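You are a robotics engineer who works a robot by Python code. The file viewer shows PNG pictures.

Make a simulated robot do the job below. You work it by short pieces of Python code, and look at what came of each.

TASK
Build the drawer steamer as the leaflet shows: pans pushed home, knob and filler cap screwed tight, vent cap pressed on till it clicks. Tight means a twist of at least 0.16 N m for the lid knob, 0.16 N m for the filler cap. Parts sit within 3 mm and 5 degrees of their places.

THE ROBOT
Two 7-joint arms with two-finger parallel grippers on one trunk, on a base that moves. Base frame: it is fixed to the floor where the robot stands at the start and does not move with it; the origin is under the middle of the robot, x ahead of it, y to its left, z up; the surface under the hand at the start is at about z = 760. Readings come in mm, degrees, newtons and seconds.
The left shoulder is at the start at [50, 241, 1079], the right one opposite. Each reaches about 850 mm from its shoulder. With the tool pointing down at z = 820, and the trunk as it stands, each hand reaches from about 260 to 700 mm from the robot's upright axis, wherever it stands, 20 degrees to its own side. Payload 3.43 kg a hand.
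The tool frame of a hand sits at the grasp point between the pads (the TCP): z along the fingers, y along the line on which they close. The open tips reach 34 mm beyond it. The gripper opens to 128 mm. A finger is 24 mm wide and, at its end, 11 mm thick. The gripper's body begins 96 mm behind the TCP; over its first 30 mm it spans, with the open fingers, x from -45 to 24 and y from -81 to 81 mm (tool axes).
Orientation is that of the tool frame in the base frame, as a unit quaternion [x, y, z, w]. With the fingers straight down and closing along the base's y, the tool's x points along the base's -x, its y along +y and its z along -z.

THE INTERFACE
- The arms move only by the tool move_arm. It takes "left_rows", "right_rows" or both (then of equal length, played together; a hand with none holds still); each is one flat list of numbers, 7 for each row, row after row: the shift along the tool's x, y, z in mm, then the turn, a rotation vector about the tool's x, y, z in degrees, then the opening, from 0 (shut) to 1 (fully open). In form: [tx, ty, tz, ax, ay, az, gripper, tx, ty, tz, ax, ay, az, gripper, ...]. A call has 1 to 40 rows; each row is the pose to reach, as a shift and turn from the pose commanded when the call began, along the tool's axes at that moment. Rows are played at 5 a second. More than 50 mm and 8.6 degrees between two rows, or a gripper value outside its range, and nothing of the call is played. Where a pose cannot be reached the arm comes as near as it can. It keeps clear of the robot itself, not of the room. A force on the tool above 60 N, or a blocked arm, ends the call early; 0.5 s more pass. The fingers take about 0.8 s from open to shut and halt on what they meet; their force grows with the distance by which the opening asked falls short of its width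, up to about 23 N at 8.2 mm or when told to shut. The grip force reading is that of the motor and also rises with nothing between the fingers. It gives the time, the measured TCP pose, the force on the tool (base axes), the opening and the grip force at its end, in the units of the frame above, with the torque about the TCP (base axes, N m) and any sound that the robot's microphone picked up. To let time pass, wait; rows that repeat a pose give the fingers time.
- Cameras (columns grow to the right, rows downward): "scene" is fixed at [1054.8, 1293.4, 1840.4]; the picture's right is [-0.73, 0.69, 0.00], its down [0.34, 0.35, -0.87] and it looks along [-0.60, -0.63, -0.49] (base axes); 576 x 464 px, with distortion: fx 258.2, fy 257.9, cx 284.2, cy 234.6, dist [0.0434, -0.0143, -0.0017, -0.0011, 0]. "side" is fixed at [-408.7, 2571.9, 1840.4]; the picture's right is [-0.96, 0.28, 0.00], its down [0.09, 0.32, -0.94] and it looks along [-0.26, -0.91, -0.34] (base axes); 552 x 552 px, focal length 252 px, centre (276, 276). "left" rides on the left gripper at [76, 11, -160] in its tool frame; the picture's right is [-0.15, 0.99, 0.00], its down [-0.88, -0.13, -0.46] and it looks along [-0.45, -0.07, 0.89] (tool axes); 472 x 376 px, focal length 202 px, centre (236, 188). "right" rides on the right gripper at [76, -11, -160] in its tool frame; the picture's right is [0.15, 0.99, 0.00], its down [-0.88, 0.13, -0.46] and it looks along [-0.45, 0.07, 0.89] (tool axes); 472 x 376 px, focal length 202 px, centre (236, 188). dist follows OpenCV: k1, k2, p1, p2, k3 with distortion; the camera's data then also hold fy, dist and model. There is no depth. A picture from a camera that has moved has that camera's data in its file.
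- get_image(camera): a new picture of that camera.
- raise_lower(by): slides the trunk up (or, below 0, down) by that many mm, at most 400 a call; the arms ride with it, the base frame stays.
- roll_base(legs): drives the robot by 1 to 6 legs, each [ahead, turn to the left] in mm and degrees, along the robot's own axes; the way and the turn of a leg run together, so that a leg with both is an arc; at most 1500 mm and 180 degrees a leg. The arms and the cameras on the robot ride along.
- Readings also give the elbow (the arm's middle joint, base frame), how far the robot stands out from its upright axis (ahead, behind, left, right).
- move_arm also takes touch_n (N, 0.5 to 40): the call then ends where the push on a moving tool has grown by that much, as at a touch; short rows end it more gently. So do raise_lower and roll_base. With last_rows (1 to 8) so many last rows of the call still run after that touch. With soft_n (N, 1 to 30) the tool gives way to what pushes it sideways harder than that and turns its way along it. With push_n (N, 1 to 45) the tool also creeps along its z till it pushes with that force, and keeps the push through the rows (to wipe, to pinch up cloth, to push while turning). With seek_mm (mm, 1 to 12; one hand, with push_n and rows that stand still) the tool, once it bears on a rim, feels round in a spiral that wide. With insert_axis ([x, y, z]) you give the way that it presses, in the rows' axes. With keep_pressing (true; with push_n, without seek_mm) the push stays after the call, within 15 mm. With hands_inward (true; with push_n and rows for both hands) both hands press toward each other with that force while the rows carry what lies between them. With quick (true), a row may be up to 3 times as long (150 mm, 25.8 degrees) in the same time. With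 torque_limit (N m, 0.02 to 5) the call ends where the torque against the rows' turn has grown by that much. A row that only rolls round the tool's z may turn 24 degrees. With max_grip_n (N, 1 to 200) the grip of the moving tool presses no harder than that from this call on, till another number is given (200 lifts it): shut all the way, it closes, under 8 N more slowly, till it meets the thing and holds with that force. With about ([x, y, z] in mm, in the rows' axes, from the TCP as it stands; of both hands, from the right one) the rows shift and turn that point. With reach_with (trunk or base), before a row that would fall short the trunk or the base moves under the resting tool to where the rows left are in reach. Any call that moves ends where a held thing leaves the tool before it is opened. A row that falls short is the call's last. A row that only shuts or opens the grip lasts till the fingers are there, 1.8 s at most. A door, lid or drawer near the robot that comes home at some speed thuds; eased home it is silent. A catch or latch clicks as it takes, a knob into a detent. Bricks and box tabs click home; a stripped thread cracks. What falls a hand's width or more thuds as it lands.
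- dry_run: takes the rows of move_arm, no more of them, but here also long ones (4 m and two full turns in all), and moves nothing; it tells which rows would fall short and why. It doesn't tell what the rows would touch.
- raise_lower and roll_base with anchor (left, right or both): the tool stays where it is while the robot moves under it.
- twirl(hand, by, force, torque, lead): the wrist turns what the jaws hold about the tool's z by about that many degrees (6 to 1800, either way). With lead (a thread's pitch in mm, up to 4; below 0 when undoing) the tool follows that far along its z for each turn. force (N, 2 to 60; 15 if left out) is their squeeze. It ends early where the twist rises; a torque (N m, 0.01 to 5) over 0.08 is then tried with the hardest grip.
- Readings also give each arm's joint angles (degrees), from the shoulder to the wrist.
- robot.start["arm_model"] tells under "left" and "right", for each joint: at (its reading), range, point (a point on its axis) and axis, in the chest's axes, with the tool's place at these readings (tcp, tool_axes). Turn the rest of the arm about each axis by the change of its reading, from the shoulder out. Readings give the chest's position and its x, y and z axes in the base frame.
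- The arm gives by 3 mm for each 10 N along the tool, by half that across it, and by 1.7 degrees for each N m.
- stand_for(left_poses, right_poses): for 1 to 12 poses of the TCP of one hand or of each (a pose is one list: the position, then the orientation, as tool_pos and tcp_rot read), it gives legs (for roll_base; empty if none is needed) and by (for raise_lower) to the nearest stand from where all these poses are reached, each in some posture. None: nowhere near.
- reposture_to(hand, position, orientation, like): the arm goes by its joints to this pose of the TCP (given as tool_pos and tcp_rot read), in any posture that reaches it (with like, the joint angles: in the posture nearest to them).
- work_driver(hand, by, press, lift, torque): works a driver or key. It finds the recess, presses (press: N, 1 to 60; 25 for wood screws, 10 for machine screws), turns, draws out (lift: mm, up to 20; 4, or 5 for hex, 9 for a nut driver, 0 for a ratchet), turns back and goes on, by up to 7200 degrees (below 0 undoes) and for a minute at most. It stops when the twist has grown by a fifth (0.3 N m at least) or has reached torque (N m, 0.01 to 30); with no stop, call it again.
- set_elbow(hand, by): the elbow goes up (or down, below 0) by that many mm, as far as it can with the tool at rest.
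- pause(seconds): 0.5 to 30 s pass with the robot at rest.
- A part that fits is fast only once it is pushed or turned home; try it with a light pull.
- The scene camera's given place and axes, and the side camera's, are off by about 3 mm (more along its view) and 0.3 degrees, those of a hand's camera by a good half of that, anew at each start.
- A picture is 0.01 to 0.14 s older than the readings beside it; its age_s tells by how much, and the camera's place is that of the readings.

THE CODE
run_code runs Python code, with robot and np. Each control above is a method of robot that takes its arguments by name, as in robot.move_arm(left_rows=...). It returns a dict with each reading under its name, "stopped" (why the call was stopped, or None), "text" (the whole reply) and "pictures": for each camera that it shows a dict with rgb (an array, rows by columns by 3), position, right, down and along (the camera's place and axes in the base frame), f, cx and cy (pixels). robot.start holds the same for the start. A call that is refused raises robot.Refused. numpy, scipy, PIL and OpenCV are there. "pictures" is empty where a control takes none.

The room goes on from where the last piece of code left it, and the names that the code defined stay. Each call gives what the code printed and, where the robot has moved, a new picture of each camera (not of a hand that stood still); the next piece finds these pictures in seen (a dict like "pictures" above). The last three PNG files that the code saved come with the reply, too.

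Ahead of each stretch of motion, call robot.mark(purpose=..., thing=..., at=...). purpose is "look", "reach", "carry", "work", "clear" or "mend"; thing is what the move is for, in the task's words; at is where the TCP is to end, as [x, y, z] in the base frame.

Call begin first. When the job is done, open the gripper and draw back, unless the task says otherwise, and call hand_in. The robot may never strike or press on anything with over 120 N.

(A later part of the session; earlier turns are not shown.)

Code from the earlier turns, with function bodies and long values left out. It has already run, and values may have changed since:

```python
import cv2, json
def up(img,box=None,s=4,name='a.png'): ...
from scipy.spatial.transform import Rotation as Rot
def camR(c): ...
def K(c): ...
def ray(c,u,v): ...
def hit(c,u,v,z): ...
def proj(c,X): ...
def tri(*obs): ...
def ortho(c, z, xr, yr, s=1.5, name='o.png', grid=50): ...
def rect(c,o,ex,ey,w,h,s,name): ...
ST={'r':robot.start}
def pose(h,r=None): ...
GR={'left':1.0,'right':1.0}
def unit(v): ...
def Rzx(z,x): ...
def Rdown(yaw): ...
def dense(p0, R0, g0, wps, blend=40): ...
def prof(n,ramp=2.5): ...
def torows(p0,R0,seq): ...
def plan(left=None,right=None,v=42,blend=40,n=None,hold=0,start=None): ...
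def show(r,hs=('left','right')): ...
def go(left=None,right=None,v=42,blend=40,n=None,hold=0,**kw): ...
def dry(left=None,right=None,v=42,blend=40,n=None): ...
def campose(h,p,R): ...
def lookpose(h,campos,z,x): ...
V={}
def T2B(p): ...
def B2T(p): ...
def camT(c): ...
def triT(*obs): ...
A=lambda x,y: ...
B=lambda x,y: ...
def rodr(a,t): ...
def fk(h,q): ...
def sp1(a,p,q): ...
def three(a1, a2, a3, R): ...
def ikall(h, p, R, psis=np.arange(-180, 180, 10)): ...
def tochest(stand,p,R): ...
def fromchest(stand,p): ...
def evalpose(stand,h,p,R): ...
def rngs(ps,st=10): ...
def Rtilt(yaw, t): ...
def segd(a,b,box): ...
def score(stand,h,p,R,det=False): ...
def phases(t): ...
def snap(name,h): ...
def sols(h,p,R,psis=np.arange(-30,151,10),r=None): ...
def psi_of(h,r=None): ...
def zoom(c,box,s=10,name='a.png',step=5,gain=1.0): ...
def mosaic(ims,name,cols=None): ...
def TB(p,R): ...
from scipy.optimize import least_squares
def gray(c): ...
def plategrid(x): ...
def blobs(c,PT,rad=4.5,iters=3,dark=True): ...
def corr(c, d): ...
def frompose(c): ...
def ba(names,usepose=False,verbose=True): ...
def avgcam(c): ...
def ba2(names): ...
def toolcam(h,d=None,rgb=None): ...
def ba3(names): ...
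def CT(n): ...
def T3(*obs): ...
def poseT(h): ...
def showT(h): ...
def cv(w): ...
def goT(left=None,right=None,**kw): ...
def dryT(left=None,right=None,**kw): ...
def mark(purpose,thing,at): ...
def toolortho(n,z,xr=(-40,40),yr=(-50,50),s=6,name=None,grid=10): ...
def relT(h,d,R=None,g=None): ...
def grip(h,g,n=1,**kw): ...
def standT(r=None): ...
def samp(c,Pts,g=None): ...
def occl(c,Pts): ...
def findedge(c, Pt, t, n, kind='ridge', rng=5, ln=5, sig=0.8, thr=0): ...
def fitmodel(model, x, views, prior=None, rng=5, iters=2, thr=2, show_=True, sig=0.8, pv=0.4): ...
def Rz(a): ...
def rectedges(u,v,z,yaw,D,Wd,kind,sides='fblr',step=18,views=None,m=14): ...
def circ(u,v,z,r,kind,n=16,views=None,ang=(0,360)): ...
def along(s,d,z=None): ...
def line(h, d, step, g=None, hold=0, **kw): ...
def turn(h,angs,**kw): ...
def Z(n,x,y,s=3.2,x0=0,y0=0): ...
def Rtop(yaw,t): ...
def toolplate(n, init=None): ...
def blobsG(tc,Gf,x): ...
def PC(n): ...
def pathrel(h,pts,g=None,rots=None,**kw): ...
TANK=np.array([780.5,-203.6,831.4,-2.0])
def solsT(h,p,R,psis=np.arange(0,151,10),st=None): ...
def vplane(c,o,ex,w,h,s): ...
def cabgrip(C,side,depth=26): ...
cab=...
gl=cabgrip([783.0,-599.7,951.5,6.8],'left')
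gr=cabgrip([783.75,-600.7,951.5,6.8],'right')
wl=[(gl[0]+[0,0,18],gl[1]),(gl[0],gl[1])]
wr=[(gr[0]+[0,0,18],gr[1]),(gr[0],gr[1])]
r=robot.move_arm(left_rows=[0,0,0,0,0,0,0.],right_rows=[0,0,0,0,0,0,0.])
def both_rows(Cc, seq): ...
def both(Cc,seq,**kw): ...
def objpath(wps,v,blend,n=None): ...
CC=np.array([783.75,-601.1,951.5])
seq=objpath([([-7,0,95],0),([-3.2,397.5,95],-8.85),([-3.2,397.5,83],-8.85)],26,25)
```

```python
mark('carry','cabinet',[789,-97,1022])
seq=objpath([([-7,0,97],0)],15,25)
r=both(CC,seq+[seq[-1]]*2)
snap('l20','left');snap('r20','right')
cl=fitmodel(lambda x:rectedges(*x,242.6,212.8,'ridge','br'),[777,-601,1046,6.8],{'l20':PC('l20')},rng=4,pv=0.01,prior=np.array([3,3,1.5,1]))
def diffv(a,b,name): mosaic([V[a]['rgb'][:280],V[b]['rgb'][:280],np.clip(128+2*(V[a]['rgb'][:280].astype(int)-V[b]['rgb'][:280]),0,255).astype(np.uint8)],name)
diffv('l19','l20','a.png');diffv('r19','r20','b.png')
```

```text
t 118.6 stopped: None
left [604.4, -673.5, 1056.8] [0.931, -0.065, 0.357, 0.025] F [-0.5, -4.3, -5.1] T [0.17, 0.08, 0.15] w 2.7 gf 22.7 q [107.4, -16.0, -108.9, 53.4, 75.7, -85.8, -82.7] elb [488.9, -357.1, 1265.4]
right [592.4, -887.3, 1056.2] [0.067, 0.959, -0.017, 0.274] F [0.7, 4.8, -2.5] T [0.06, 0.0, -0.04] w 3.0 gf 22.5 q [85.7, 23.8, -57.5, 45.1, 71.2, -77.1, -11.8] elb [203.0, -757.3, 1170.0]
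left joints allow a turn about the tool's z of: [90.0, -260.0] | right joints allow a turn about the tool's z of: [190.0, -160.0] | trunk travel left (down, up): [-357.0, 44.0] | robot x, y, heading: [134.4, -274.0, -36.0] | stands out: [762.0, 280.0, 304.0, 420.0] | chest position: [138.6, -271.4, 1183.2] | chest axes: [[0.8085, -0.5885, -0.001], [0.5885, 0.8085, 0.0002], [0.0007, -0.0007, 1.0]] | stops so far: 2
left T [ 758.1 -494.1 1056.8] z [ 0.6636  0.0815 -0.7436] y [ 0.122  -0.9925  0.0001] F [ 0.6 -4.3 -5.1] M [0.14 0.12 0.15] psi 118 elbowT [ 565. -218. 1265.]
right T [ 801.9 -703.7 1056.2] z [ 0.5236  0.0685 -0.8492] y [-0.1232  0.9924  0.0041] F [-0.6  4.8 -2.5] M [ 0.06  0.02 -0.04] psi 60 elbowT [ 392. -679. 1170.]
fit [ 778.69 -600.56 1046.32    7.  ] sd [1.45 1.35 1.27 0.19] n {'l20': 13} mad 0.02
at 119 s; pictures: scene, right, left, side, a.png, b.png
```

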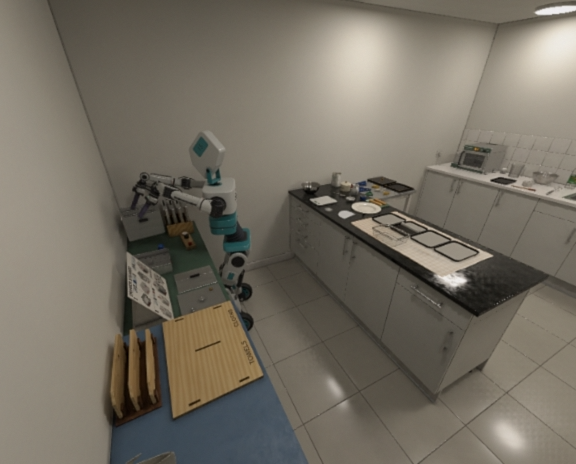

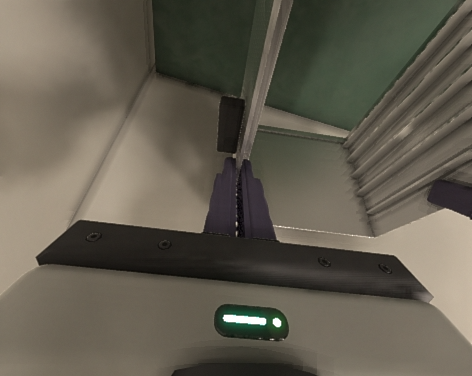

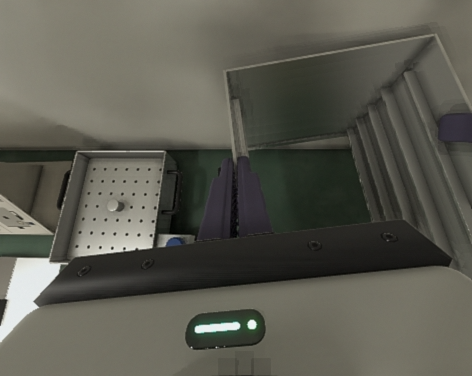

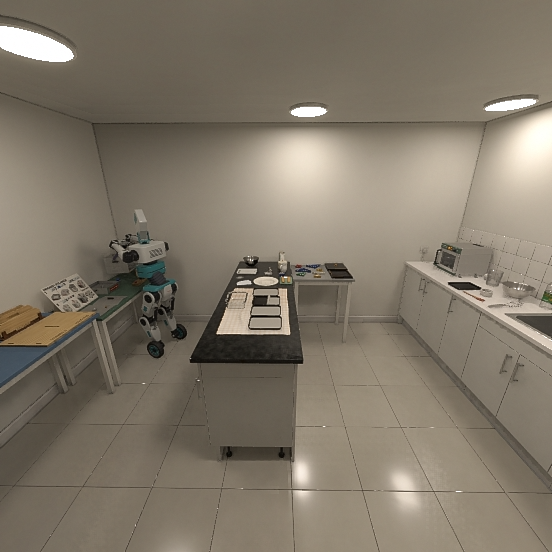

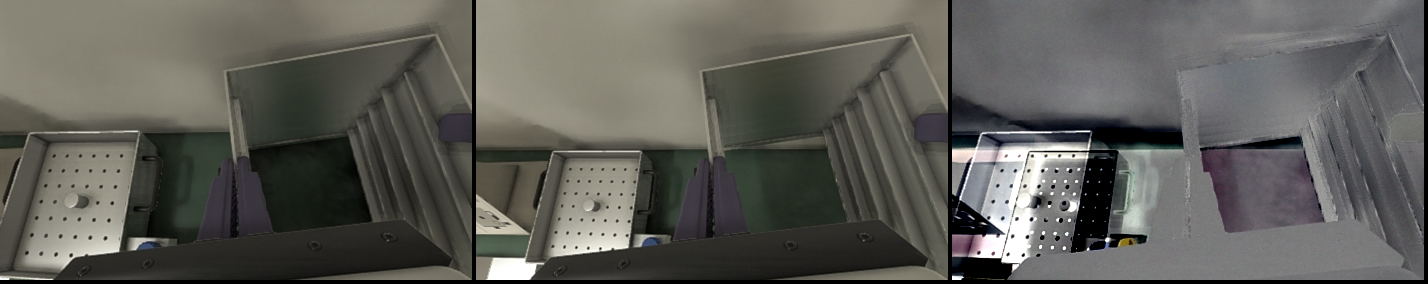

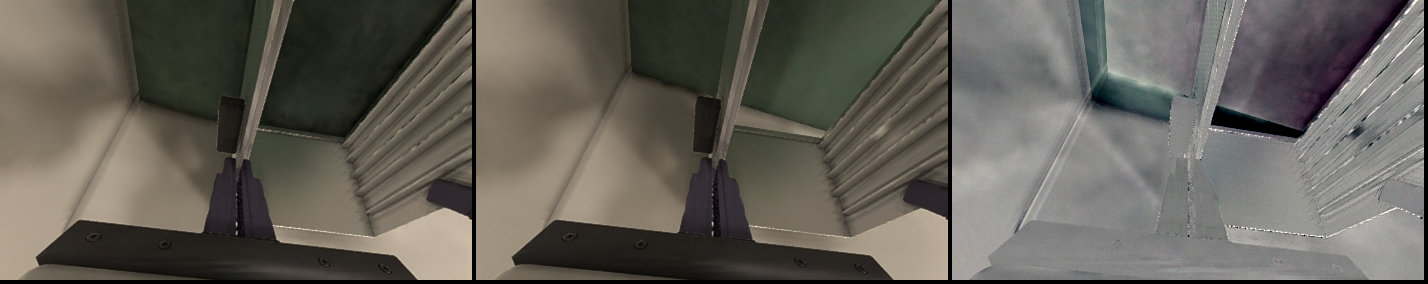

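```python
CC=np.array([777.3,-600.5,1048.3])
seq=objpath([([3.2,396.9,2],-9.0),([3.2,396.9,-15],-9.0)],27,16)
t=robot.dry_run(**both_rows(CC,seq))['text']; print(len(seq),t)
if 'every row' in t:
    r=both(CC,seq+[seq[-1]]*2)
    snap('l21','left');snap('r21','right')
    up(V['l21']['rgb'],(0,0,472,280),3.2,'a.png');up(V['r21']['rgb'],(0,0,472,280),3.2,'b.png')
```

```text
19 every row is in reach
t 122.9 stopped: None
left [727.7, -294.8, 1042.1] [0.922, -0.14, 0.358, 0.056] F [-3.0, -3.7, -3.9] T [-0.04, -0.25, 0.03] w 2.7 gf 23.0 q [125.4, 67.3, -123.4, 130.1, 57.0, -74.9, -93.8] elb [575.8, 49.0, 1259.0]
right [681.2, -503.9, 1043.5] [0.143, 0.951, -0.041, 0.27] F [2.1, 3.1, -4.1] T [0.05, 0.36, -0.32] w 3.0 gf 22.9 q [84.8, -8.4, -71.0, 66.7, 52.0, -86.1, 50.7] elb [318.1, -622.5, 1165.8]
left joints allow a turn about the tool's z of: [80.0, -270.0] | right joints allow a turn about the tool's z of: [130.0, -230.0] | trunk travel left (down, up): [-357.0, 44.0] | robot x, y, heading: [134.4, -274.0, -36.0] | stands out: [608.0, 280.0, 589.0, 298.0] | chest position: [137.0, -271.0, 1186.5] | chest axes: [[0.8085, -0.5884, -0.0008], [0.5884, 0.8085, -0.0003], [0.0008, -0.0002, 1.0]] | stops so far: 2
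left T [ 779.2  -96.4 1042.1] z [ 0.6745 -0.0297 -0.7377] y [-0.0407 -0.9992  0.003 ] F [-1.9 -4.4 -3.9] M [ 0.03 -0.25  0.03] psi 102 elbowT [ 543.  196. 1259.]
right T [ 788.4 -310.4 1043.5] z [ 0.5252 -0.02   -0.8508] y [ 0.0369  0.9993 -0.0008] F [ 1.2  3.5 -4.1] M [-0.04  0.36 -0.32] psi 70 elbowT [ 468. -519. 1166.]
at 123 s; pictures: scene, right, left, side, a.png, b.png
```

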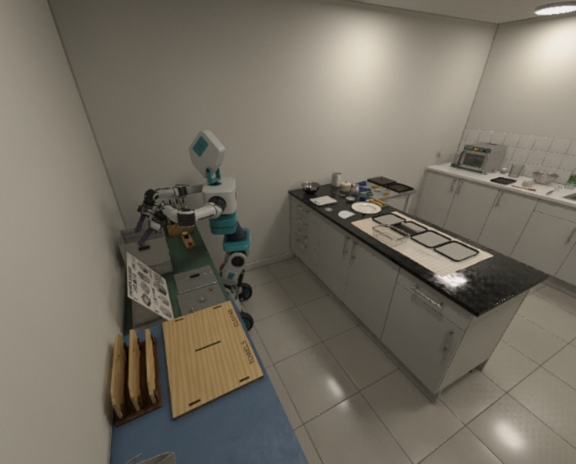

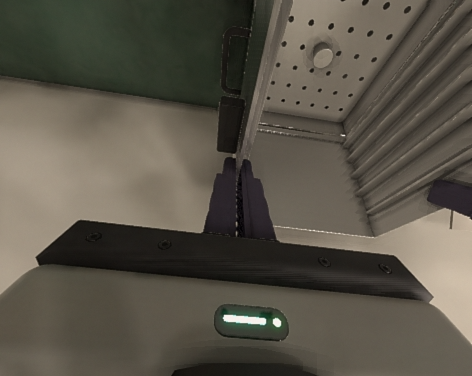

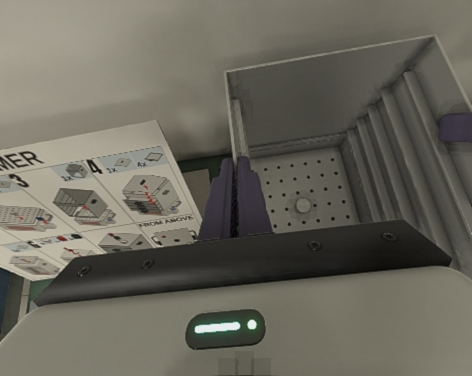

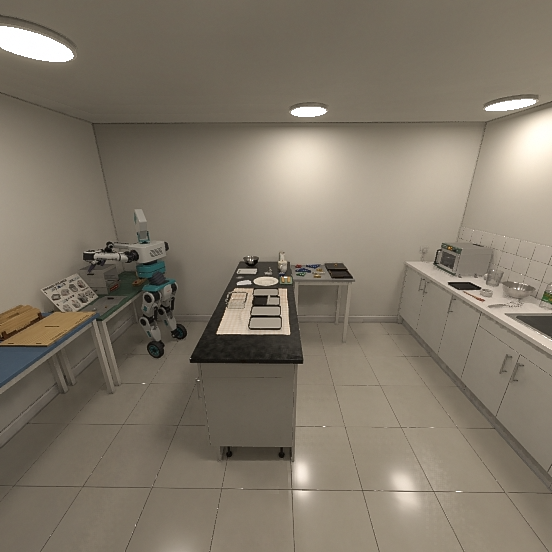

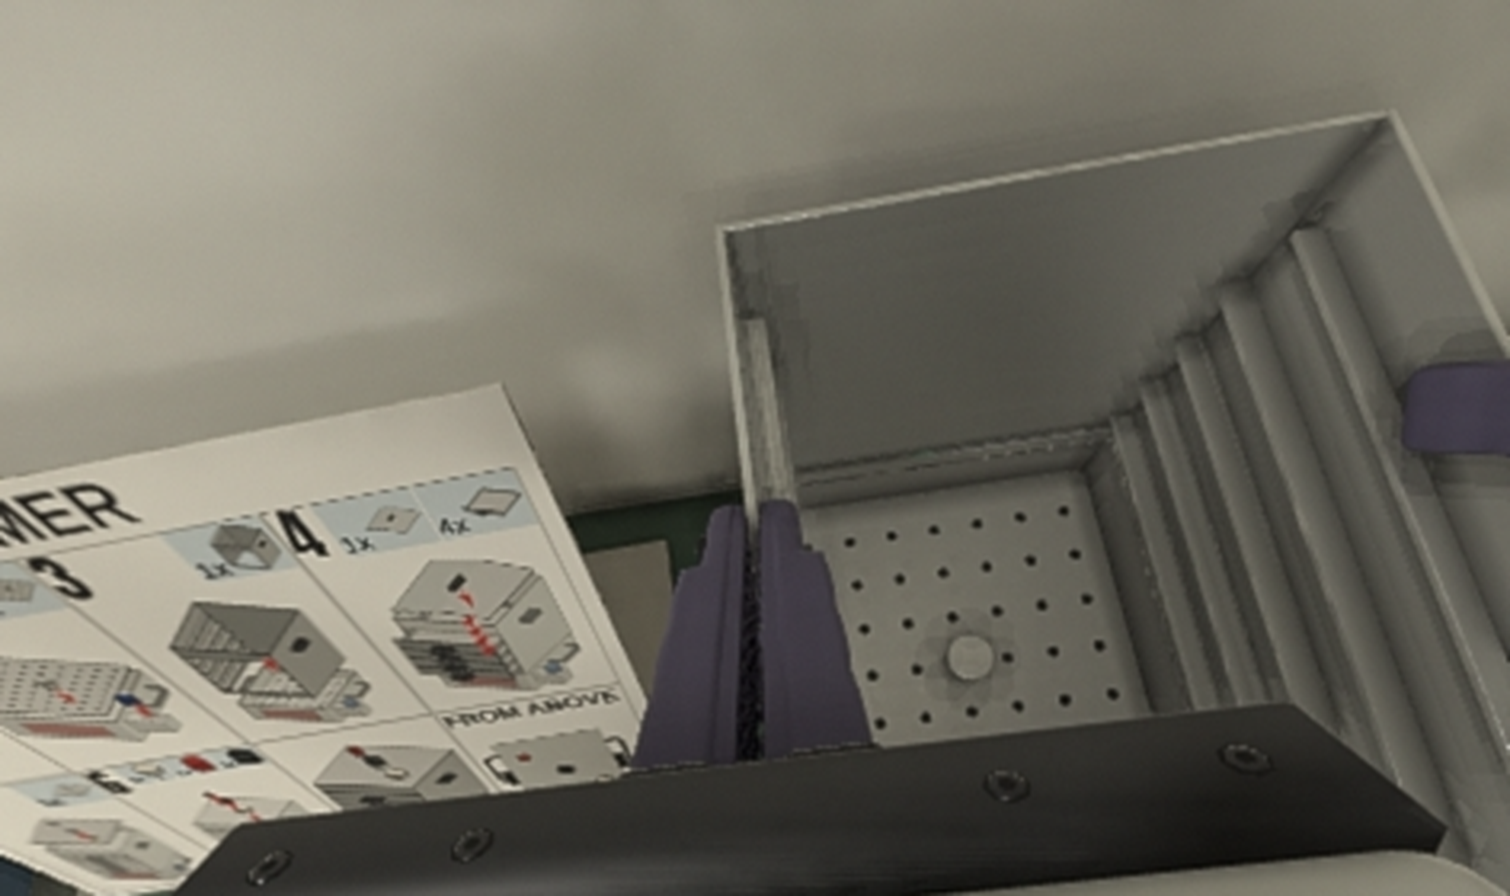

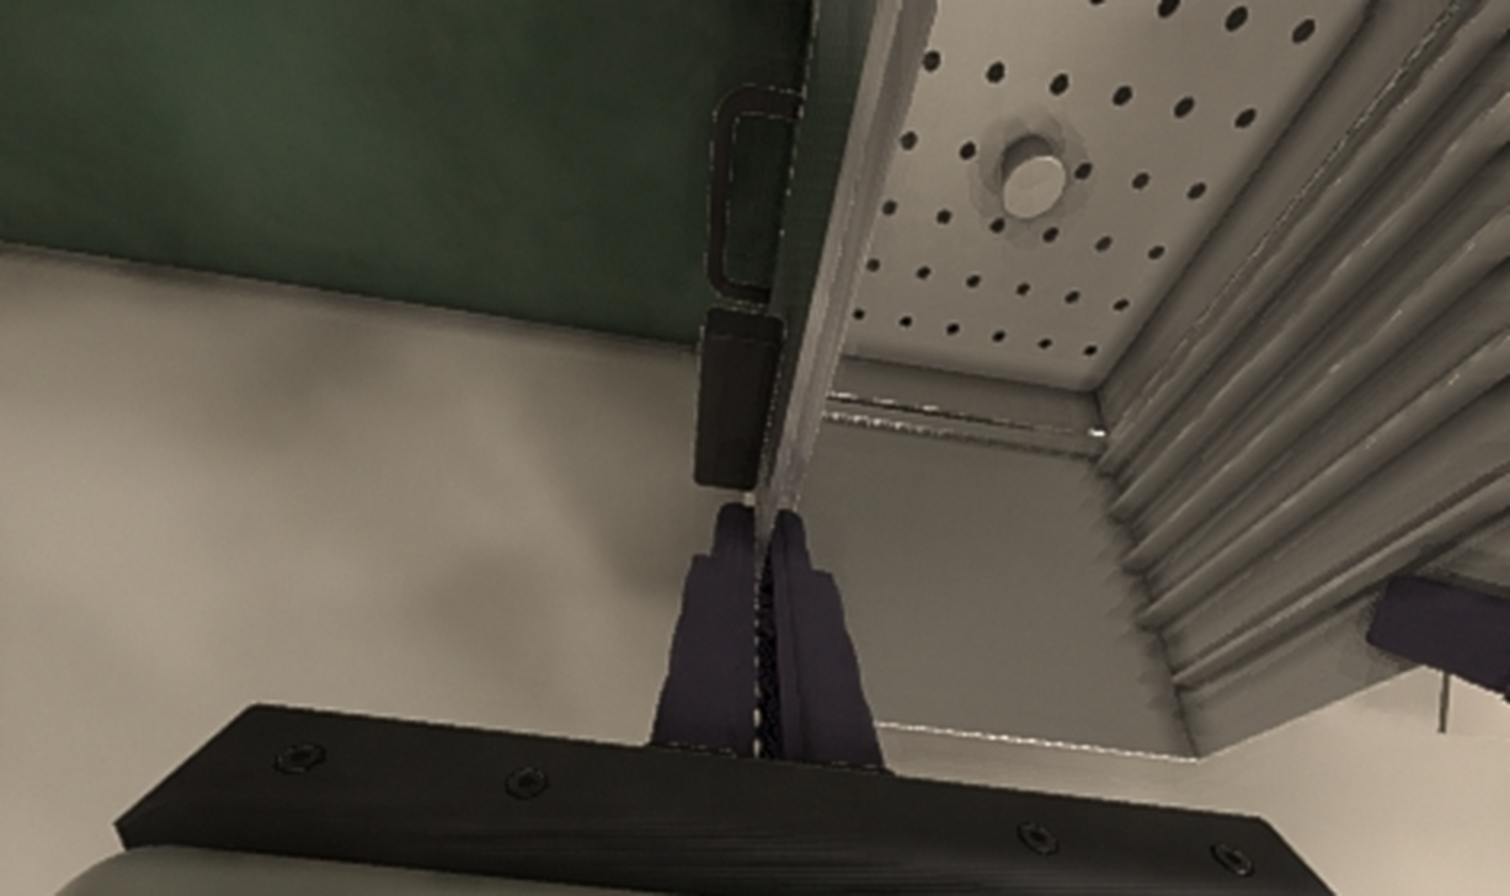

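```python
PL=[780.5,-203.6,808.1,-1.96,30,28]
def blobs2(cT,PT,thr=0.2):
    g=gray(cT).astype(np.float32); out={}
    a=np.arange(-9,9.01,0.25); X,Y=np.meshgrid(a,a); rr=np.hypot(X,Y)
    for k,Pt in enumerate(PT):
        if k==24: continue
        Pc=Pt.copy(); ok=True
        for it in range(4):
            Q=np.stack([X+Pc[0],Y+Pc[1],0*X+Pc[2]],-1)
            if it==0 and occl(cT,Q[rr<8]).mean()>0.02: ok=False;break
            q=proj(cT,Q).astype(np.float32); pa=cv2.remap(g,q[...,0],q[...,1],cv2.INTER_LINEAR)
            ring=pa[(rr>7.5)&(rr<9)]; bg=np.median(ring); w=np.clip(bg-pa-0.15*bg,0,None)*(rr<7)
            if w.sum()<=0: ok=False;break
            Pc[:2]+=[(w*X).sum()/w.sum(),(w*Y).sum()/w.sum()]
        if ok and ring.std()<0.07*bg and w.max()>thr*bg and np.linalg.norm(Pc-Pt)<6: out[k]=proj(cT,Pc)
    return out
def refine_holes(n,verbose=True):
    c=CT(n); G=plategrid(PL); o=blobs2(c,G)
    f=lambda d:np.r_[(proj(corr(c,d),G[list(o)])-np.array(list(o.values()))).ravel()/0.12,d/np.array([.8,.8,.8,.08,.08,.08])]
    s=least_squares(f,np.zeros(6),loss='soft_l1')
    if verbose: print(n,'holes',len(o),'d',s.x.round(2),'rms',(f(s.x)[:-6].std()*.12).round(2))
    return corr(c,s.x)
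def refine_edges(n,edges,rng=3,c=None,verbose=True,prior=(.8,.8,.8,.08,.08,.08)):
    c=CT(n) if c is None else c; ob=[]
    for m in edges:
        e=findedge(c,m[0],m[1],m[2],m[3],rng,thr=2)
        if e: ob.append((m[0],m[1],camR(c)@unit(e[0]-c['position'])))
    def f(d):
        cc=corr(c,d); M=camR(cc)
        return np.r_[[(P_-cc['position'])@unit(np.cross(M.T@dc,t))/0.3 for P_,t,dc in ob],d/np.array(prior)]
    s=least_squares(f,np.zeros(6),loss='soft_l1')
    if verbose: print(n,'edges',len(ob),'d',s.x.round(2),'mad',np.median(np.abs(f(s.x)[:-6])*.3).round(2))
    return corr(c,s.x)
def carry(c0,c1,X):
    return c1['position']+(np.array(X)-c0['position'])@camR(c0).T@camR(c1)
cabE=rectedges(*cab[:4],242.6,212.8,'ridge','br')
cl19=refine_edges('l19',cabE+rectedges(*TANK,242.3,213.2,'ridge')+rectedges(*cab[:4],242.6,212.8+3,'down','l'))
cr19=refine_edges('r19',rectedges(*cab[:4],242.6,212.8,'ridge','b')+rectedges(*cab[:4],242.6,212.8+3,'up','l')+rectedges(*cab[:4],242.6,212.8+3,'down','r'))
cl21=refine_holes('l21'); cr21=refine_holes('r21')
Rc=Rz(cab[3]); foot=np.array([[cab[0],cab[1],760]])+np.array([[0,0,0],[120,105,0],[120,-105,0],[-120,105,0],[-120,-105,0]])@Rc.T
Rt=Rz(TANK[3]); loc=np.array([[0,0,0],[120,105,0],[120,-105,0],[-120,105,0],[-120,-105,0]])
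for a,b in ((cl19,cl21),(cr19,cr21)): print(((carry(a,b,foot)-TANK[:3])@Rt-loc).round(1).tolist())
def pair(a,b,box,s=8,g=1.5): return [zoom(V[a],box,s,None,gain=g),zoom(V[b],box,s,None,gain=g)]
mosaic(pair('l19','l21',(310,110,380,160),10)+pair('r19','r21',(300,115,370,165),10),'a.png',2)
```

```text
l19 edges 43 d [ 0.64 -0.32 -0.2   0.07  0.05 -0.01] mad 0.05
r19 edges 13 d [-0.79  0.48 -0.07 -0.03  0.02 -0.01] mad 0.03
l21 holes 13 d [ 0.65 -1.8  -9.44  0.14  0.1   0.08] rms 0.06
r21 holes 4 d [ 0.17  7.37 -4.26 -0.02  0.01  0.04] rms 0.09
[[1.2, -1.1, 20.8], [1.8, -1.9, 21.7], [0.5, -1.9, 22.2], [1.8, -0.4, 19.5], [0.5, -0.4, 19.9]]
[[-0.3, 0.7, 19.6], [-0.1, 0.4, 19.5], [-0.5, 0.4, 19.6], [-0.1, 1.0, 19.6], [-0.5, 1.0, 19.8]]
at 123 s; pictures: a.png
```

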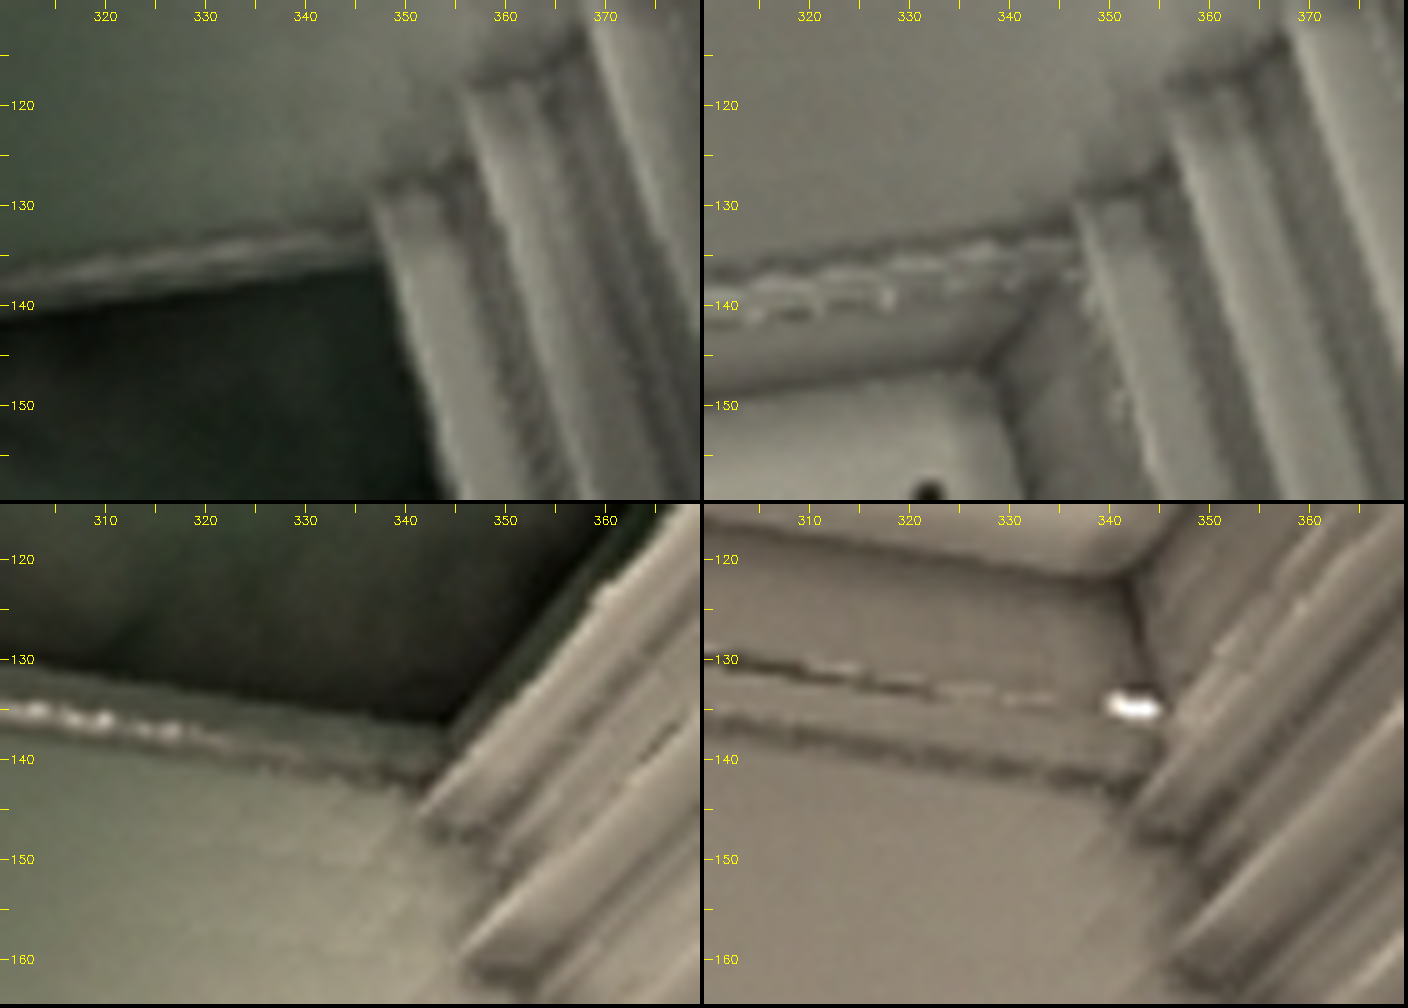

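```python
def grid6(x):
    G=np.array([[i*30,j*28,0] for i in range(-3,4) for j in range(-3,4)],float)
    return Rot.from_euler('xyz',x[3:6],degrees=True).apply(G)+x[:3]
def fitplate(c,x):
    for it in range(2):
        o=blobs2(c,grid6(x),0.15)
        f=lambda y:(proj(c,grid6(y)[list(o)])-np.array(list(o.values()))).ravel()/0.12
        s=least_squares(f,x,loss='soft_l1'); x=s.x
    print(len(o),x.round(2),np.sqrt(np.diag(np.linalg.inv(s.jac.T@s.jac))).round(2),(f(x).std()*.12).round(2)); return x
for n in ('l17','l18','l19','l20'):
    c=refine_edges(n,rectedges(*TANK,242.3,213.2,'ridge'),rng=4)
    fitplate(c,np.array([780.5,-203.6,800,0,0,-2]))
for n in ('l21','r21'): fitplate(CT(n),np.array([780.5,-203.6,800,0,0,-2]))
ortho(refine_edges('l18',rectedges(*TANK,242.3,213.2,'ridge'),rng=4),800,(640,920),(-340,-60),3.5,'a.png',20);
```

```text
l17 edges 30 d [ 1.83 -0.23 -0.25  0.02  0.01  0.01] mad 0.14
31 [ 781.48 -203.12  797.06    0.09    0.16   -1.8 ] [0.09 0.29 0.35 0.1  0.09 0.06] 0.05
l18 edges 26 d [ 0.57 -0.1  -0.03  0.06 -0.01 -0.01] mad 0.14
31 [ 781.55 -203.1   797.22    0.06    0.19   -1.92] [0.07 0.25 0.27 0.08 0.07 0.05] 0.05
l19 edges 26 d [ 0.64 -0.42  0.1   0.06  0.02  0.  ] mad 0.09
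31 [ 781.29 -203.14  797.22    0.1     0.16   -1.86] [0.08 0.25 0.27 0.08 0.07 0.05] 0.05
l20 edges 30 d [ 1.74 -0.42 -0.05  0.05  0.04  0.03] mad 0.04
29 [ 781.06 -203.74  797.74    0.07    0.22   -1.78] [0.1  0.32 0.45 0.13 0.12 0.07] 0.06
23 [ 780.85 -201.47  797.95    0.15    0.11   -1.76] [0.14 0.14 0.67 0.28 0.29 0.07] 0.04
23 [ 780.72 -204.25  798.05   -0.02    0.23   -1.89] [0.13 0.13 0.32 0.12 0.12 0.05] 0.06
l18 edges 26 d [ 0.57 -0.1  -0.03  0.06 -0.01 -0.01] mad 0.14
at 123 s; pictures: a.png
```

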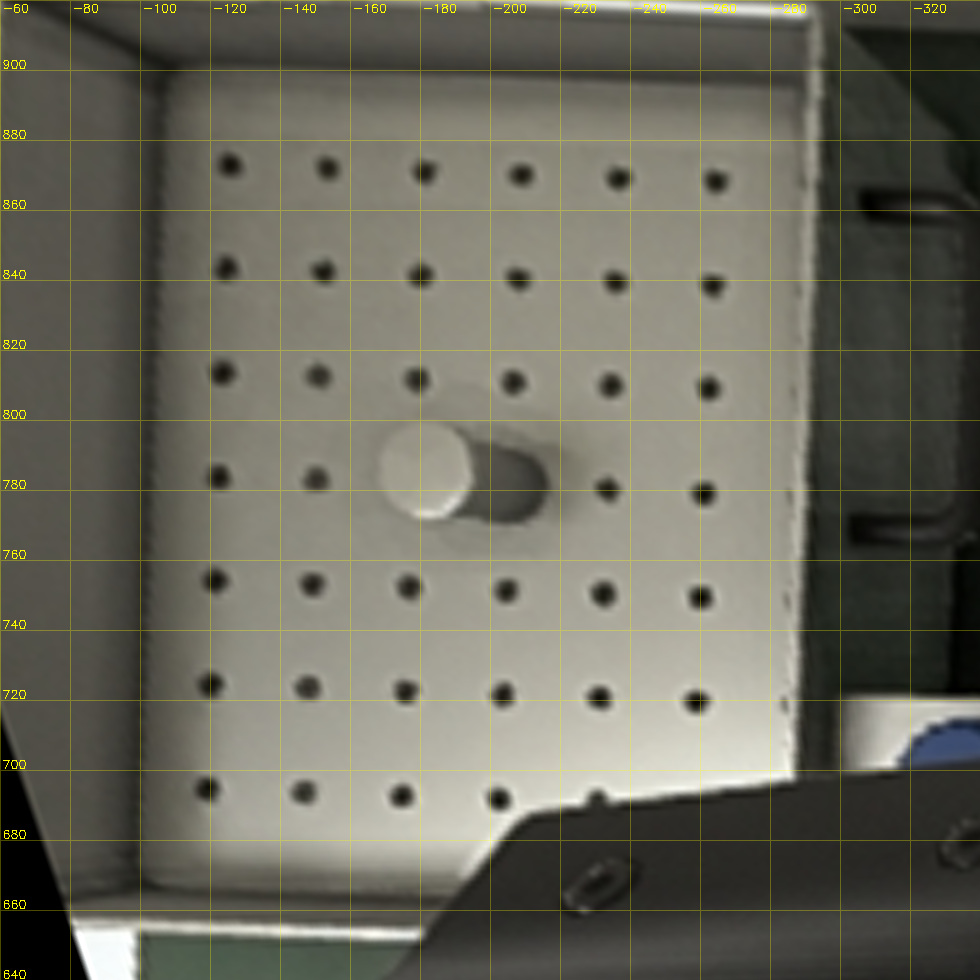

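```python
PL=[781.2,-203.3,797.4,-1.86,30,28]
cl21=refine_holes('l21'); cr21=refine_holes('r21')
for a,b in ((cl19,cl21),(cr19,cr21)): print(((carry(a,b,foot)-TANK[:3])@Rt-loc).round(1).tolist())
# cabinet's inner foot edges, measured when it stood on the table
def cabC(c,C):
    Rm=Rz(C[3]); d=dict(c); d['position']=(c['position']-[C[0],C[1],0])@Rm
    for k in ('right','down','along'): d[k]=c[k]@Rm
    return d
mosaic([ortho(cabC(cr19,cab),760,(60,140),(-20,130),5,None,10),ortho(cabC(cl19,cab),760,(60,140),(-130,20),5,None,10),
        ortho(cabC(cr21,TANK),831.4,(60,140),(-20,130),5,None,10),ortho(cabC(cl21,TANK),831.4,(60,140),(-130,20),5,None,10)],'a.png',2)
```

```text
l21 holes 23 d [ 1.31 -0.34  0.26  0.04  0.06  0.05] rms 0.05
r21 holes 24 d [ 0.72 -0.42  0.33 -0.09  0.04 -0.02] rms 0.06
[[1.8, -0.7, 10.9], [2.4, -1.3, 11.7], [1.2, -1.3, 12.0], [2.4, -0.0, 9.8], [1.2, -0.0, 10.1]]
[[-0.2, 0.5, 10.6], [-0.1, 0.3, 10.6], [-0.3, 0.3, 10.8], [-0.1, 0.7, 10.5], [-0.3, 0.7, 10.7]]
at 123 s; pictures: a.png
```

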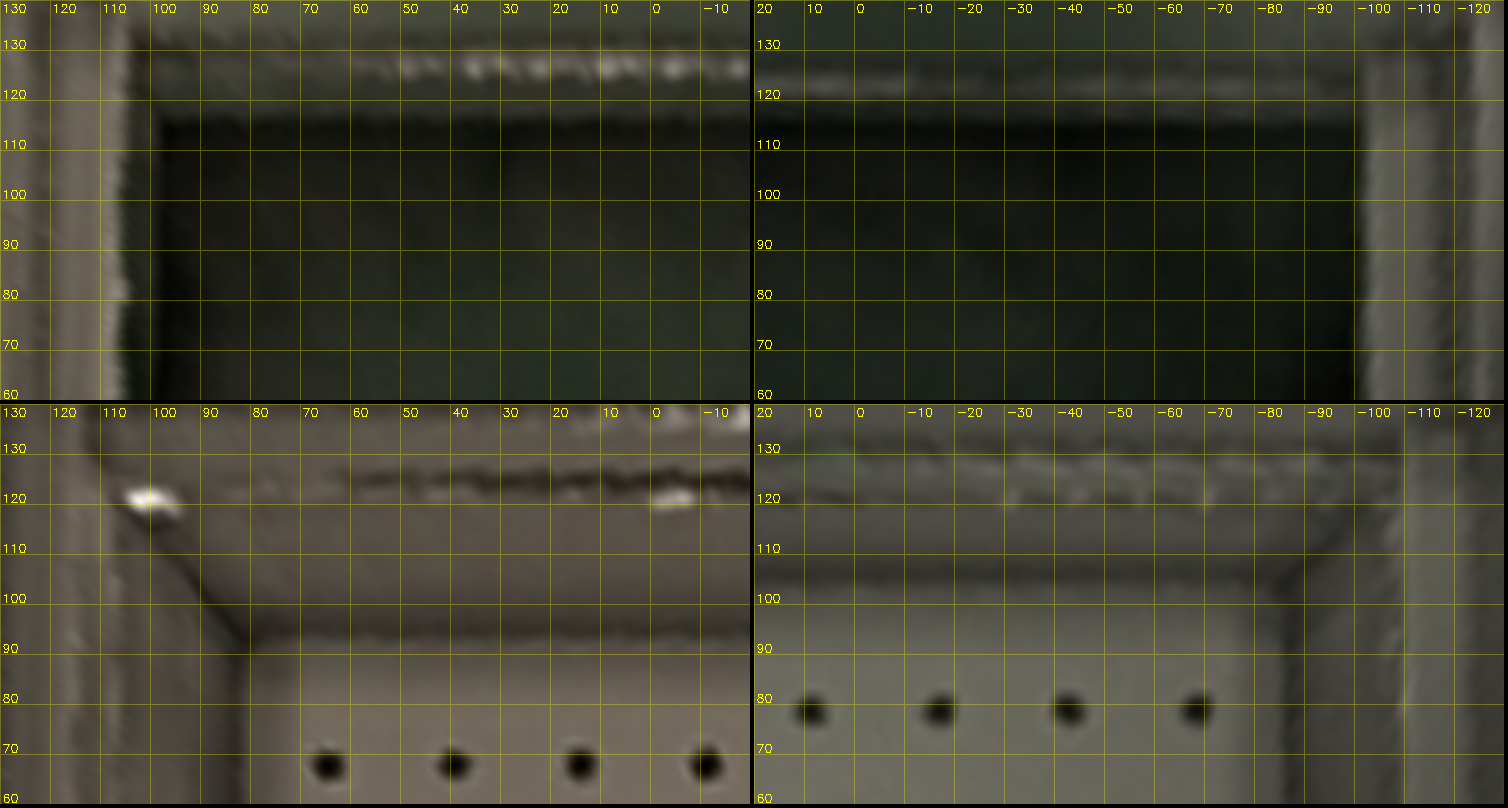

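```python
CC=np.array([780.9,-203.6,1033.5])
seq=[([-0.4*min(1,z/5),0,-z],[0,0,0]) for z in (1.5,4,6.5,9,11,13,15,17,19,21,23,25)]
r=both(CC,seq,touch_n=5)
snap('l22','left');snap('r22','right')
cl22=refine_holes('l22'); cr22=refine_holes('r22')
for a,b in ((cl19,cl22),(cr19,cr22)): print(((carry(a,b,foot)-TANK[:3])@Rt-loc).round(1).tolist())
mosaic([ortho(cabC(cr22,TANK),831.4,(60,140),(-20,130),5,None,10),ortho(cabC(cl22,TANK),831.4,(60,140),(-130,20),5,None,10)]+pair('r21','r22',(205,0,295,130),5),'a.png',2)
```

```text
t 125.1 stopped: stopped in row 9 (left hand): the force on the tool changed by as much as was asked; the commanded pose now lies on the row's line, as far along as the tool got
left [725.9, -294.4, 1029.0] [0.922, -0.139, 0.358, 0.054] F [-2.6, -3.0, -3.4] T [0.01, -0.04, 0.06] w 2.7 gf 23.1 q [122.1, 67.4, -122.4, 130.5, 54.4, -74.9, -92.4] elb [580.0, 51.3, 1247.6]
right [681.9, -504.7, 1030.6] [0.143, 0.95, -0.042, 0.274] F [1.6, 2.5, -3.6] T [0.08, 0.16, -0.04] w 3.0 gf 23.5 q [84.3, -7.5, -73.4, 67.8, 52.3, -84.1, 52.1] elb [315.8, -626.1, 1162.5]
left joints allow a turn about the tool's z of: [80.0, -270.0] | right joints allow a turn about the tool's z of: [130.0, -230.0] | trunk travel left (down, up): [-358.0, 43.0] | robot x, y, heading: [134.4, -274.0, -36.0] | stands out: [607.0, 280.0, 589.0, 298.0] | chest position: [136.8, -271.0, 1187.0] | chest axes: [[0.8085, -0.5885, -0.0006], [0.5885, 0.8085, -0.0002], [0.0006, -0.0002, 1.0]] | stops so far: 2 | stopped in row 9 (left hand): the force on the tool changed by as much as was asked; the commanded pose now lies on the row's line, as far along as the tool got
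left T [ 777.4  -96.5 1029. ] z [ 0.6744 -0.0253 -0.738 ] y [-0.0375 -0.9993  0.0001] F [-1.7 -3.6 -3.4] M [ 0.02 -0.04  0.06] psi 102 elbowT [ 547.  200. 1248.]
right T [ 789.3 -311.  1030.6] z [ 0.5323 -0.0211 -0.8463] y [ 0.0374  0.9993 -0.0014] F [ 0.9  2.8 -3.6] M [ 0.04  0.18 -0.04] psi 72 elbowT [ 467. -523. 1162.]
l22 holes 23 d [ 1.06 -0.37  0.58  0.04  0.05 -0.02] rms 0.05
r22 holes 26 d [ 0.64 -0.48 -1.19 -0.04  0.04  0.02] rms 0.06
[[0.6, -0.4, -2.1], [0.8, -0.6, -1.1], [0.4, -0.6, -1.1], [0.8, -0.2, -3.1], [0.4, -0.2, -3.0]]
[[0.2, 0.4, -2.5], [0.1, 0.5, -1.9], [0.2, 0.5, -1.3], [0.1, 0.4, -3.7], [0.2, 0.4, -3.1]]
at 125 s; pictures: scene, right, left, side, a.png
```

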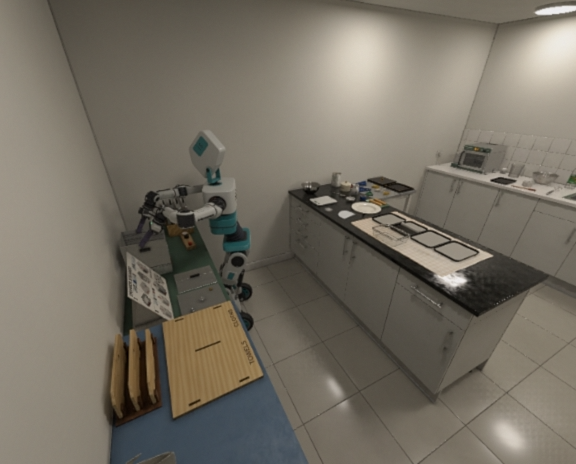

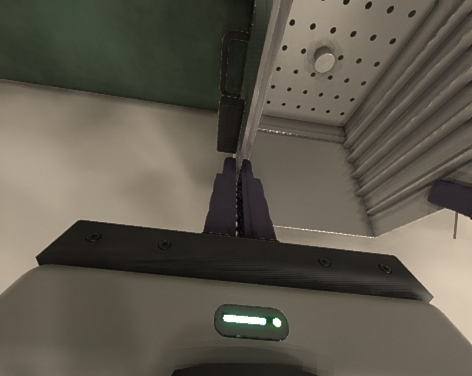

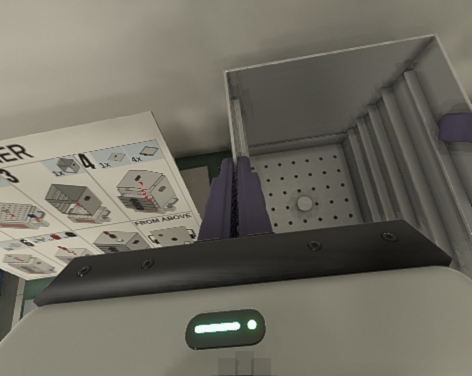

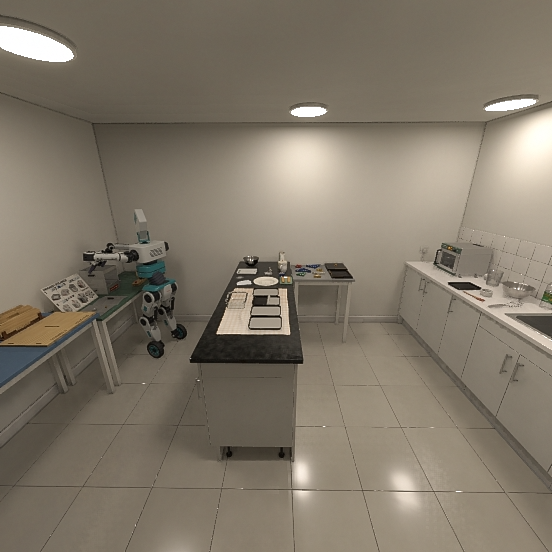

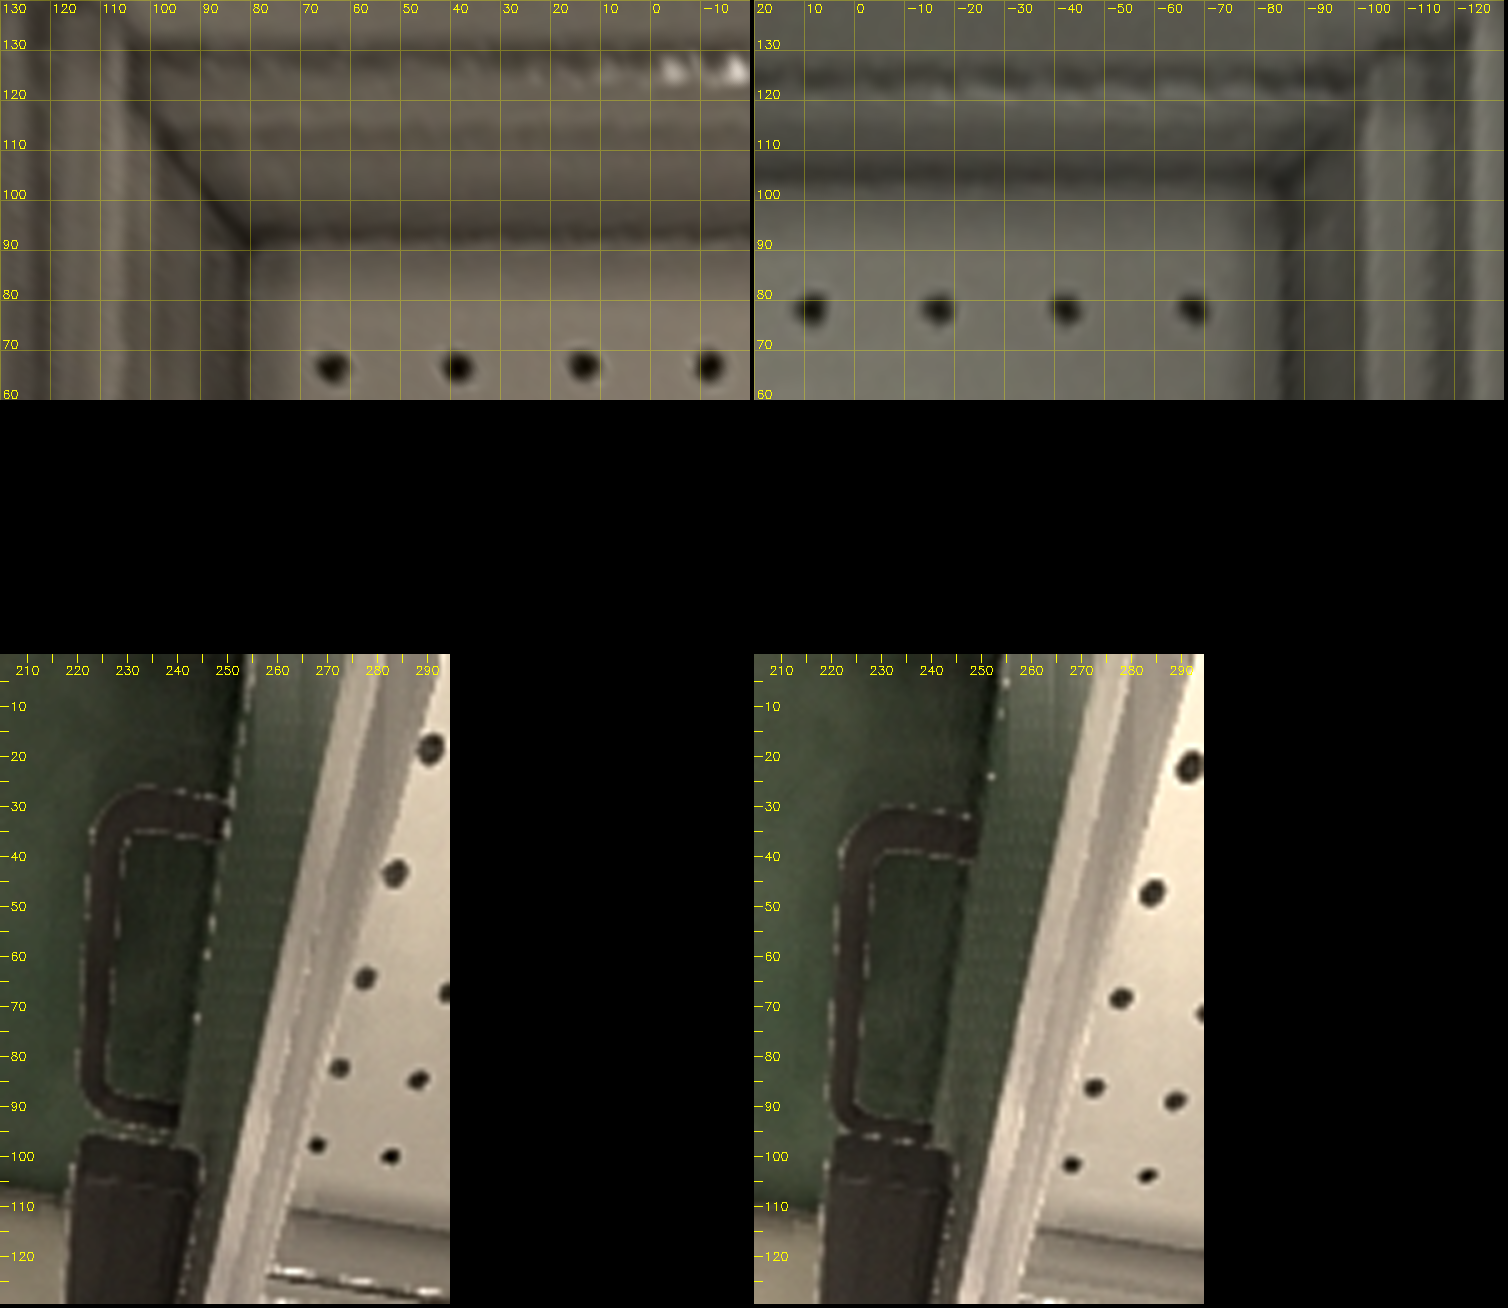

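```python
seq=[([0,0,-z],[0,0,0]) for z in (1.2,2.4,3.6,4.5,4.5,4.5,4.5)]
r=both(CC,seq)
snap('l23','left');snap('r23','right')
cl23=refine_holes('l23'); cr23=refine_holes('r23')
for a,b in ((cl19,cl23),(cr19,cr23)): print(((carry(a,b,foot)-TANK[:3])@Rt-loc).round(1).tolist())
```

```text
t 126.6 stopped: None
left [726.9, -294.5, 1023.3] [0.923, -0.137, 0.356, 0.053] F [-3.8, -3.7, -2.7] T [0.08, -0.02, 0.12] w 2.7 gf 23.3 q [121.5, 67.3, -122.6, 130.3, 53.9, -74.6, -92.1] elb [581.8, 49.6, 1247.1]
right [682.3, -504.1, 1025.5] [0.141, 0.951, -0.04, 0.272] F [4.5, 3.7, -3.5] T [-0.03, 0.08, -0.04] w 3.0 gf 22.7 q [83.8, -7.5, -73.6, 67.7, 52.1, -83.7, 52.0] elb [315.5, -628.6, 1158.2]
left joints allow a turn about the tool's z of: [80.0, -270.0] | right joints allow a turn about the tool's z of: [130.0, -230.0] | trunk travel left (down, up): [-358.0, 43.0] | robot x, y, heading: [134.4, -274.0, -36.0] | stands out: [608.0, 280.0, 589.0, 298.0] | chest position: [136.9, -271.0, 1187.0] | chest axes: [[0.8085, -0.5885, -0.0006], [0.5885, 0.8085, -0.0003], [0.0007, -0.0001, 1.0]] | stops so far: 2
left T [ 778.4  -96.3 1023.3] z [ 0.6712 -0.0224 -0.741 ] y [-0.033  -0.9995  0.0003] F [-2.7 -4.6 -2.7] M [0.08 0.   0.12] psi 102 elbowT [ 549.  198. 1247.]
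right T [ 789.5 -310.3 1025.5] z [ 0.5284 -0.0166 -0.8488] y [0.0324 0.9995 0.0006] F [ 3.4  4.7 -3.5] M [-0.05  0.07 -0.04] psi 72 elbowT [ 467. -526. 1158.]
l23 holes 23 d [ 0.93 -0.35 -0.35  0.05  0.11  0.08] rms 0.05
r23 holes 27 d [ 0.36  0.05 -0.01 -0.14  0.05  0.03] rms 0.06
[[0.4, -0.3, -6.5], [0.4, -0.3, -6.1], [0.5, -0.3, -5.9], [0.4, -0.4, -7.2], [0.5, -0.4, -6.9]]
[[0.4, 0.8, -6.7], [0.1, 1.2, -6.2], [0.7, 1.2, -6.0], [0.1, 0.5, -7.5], [0.7, 0.5, -7.2]]
at 127 s; pictures: scene, right, left, side
```

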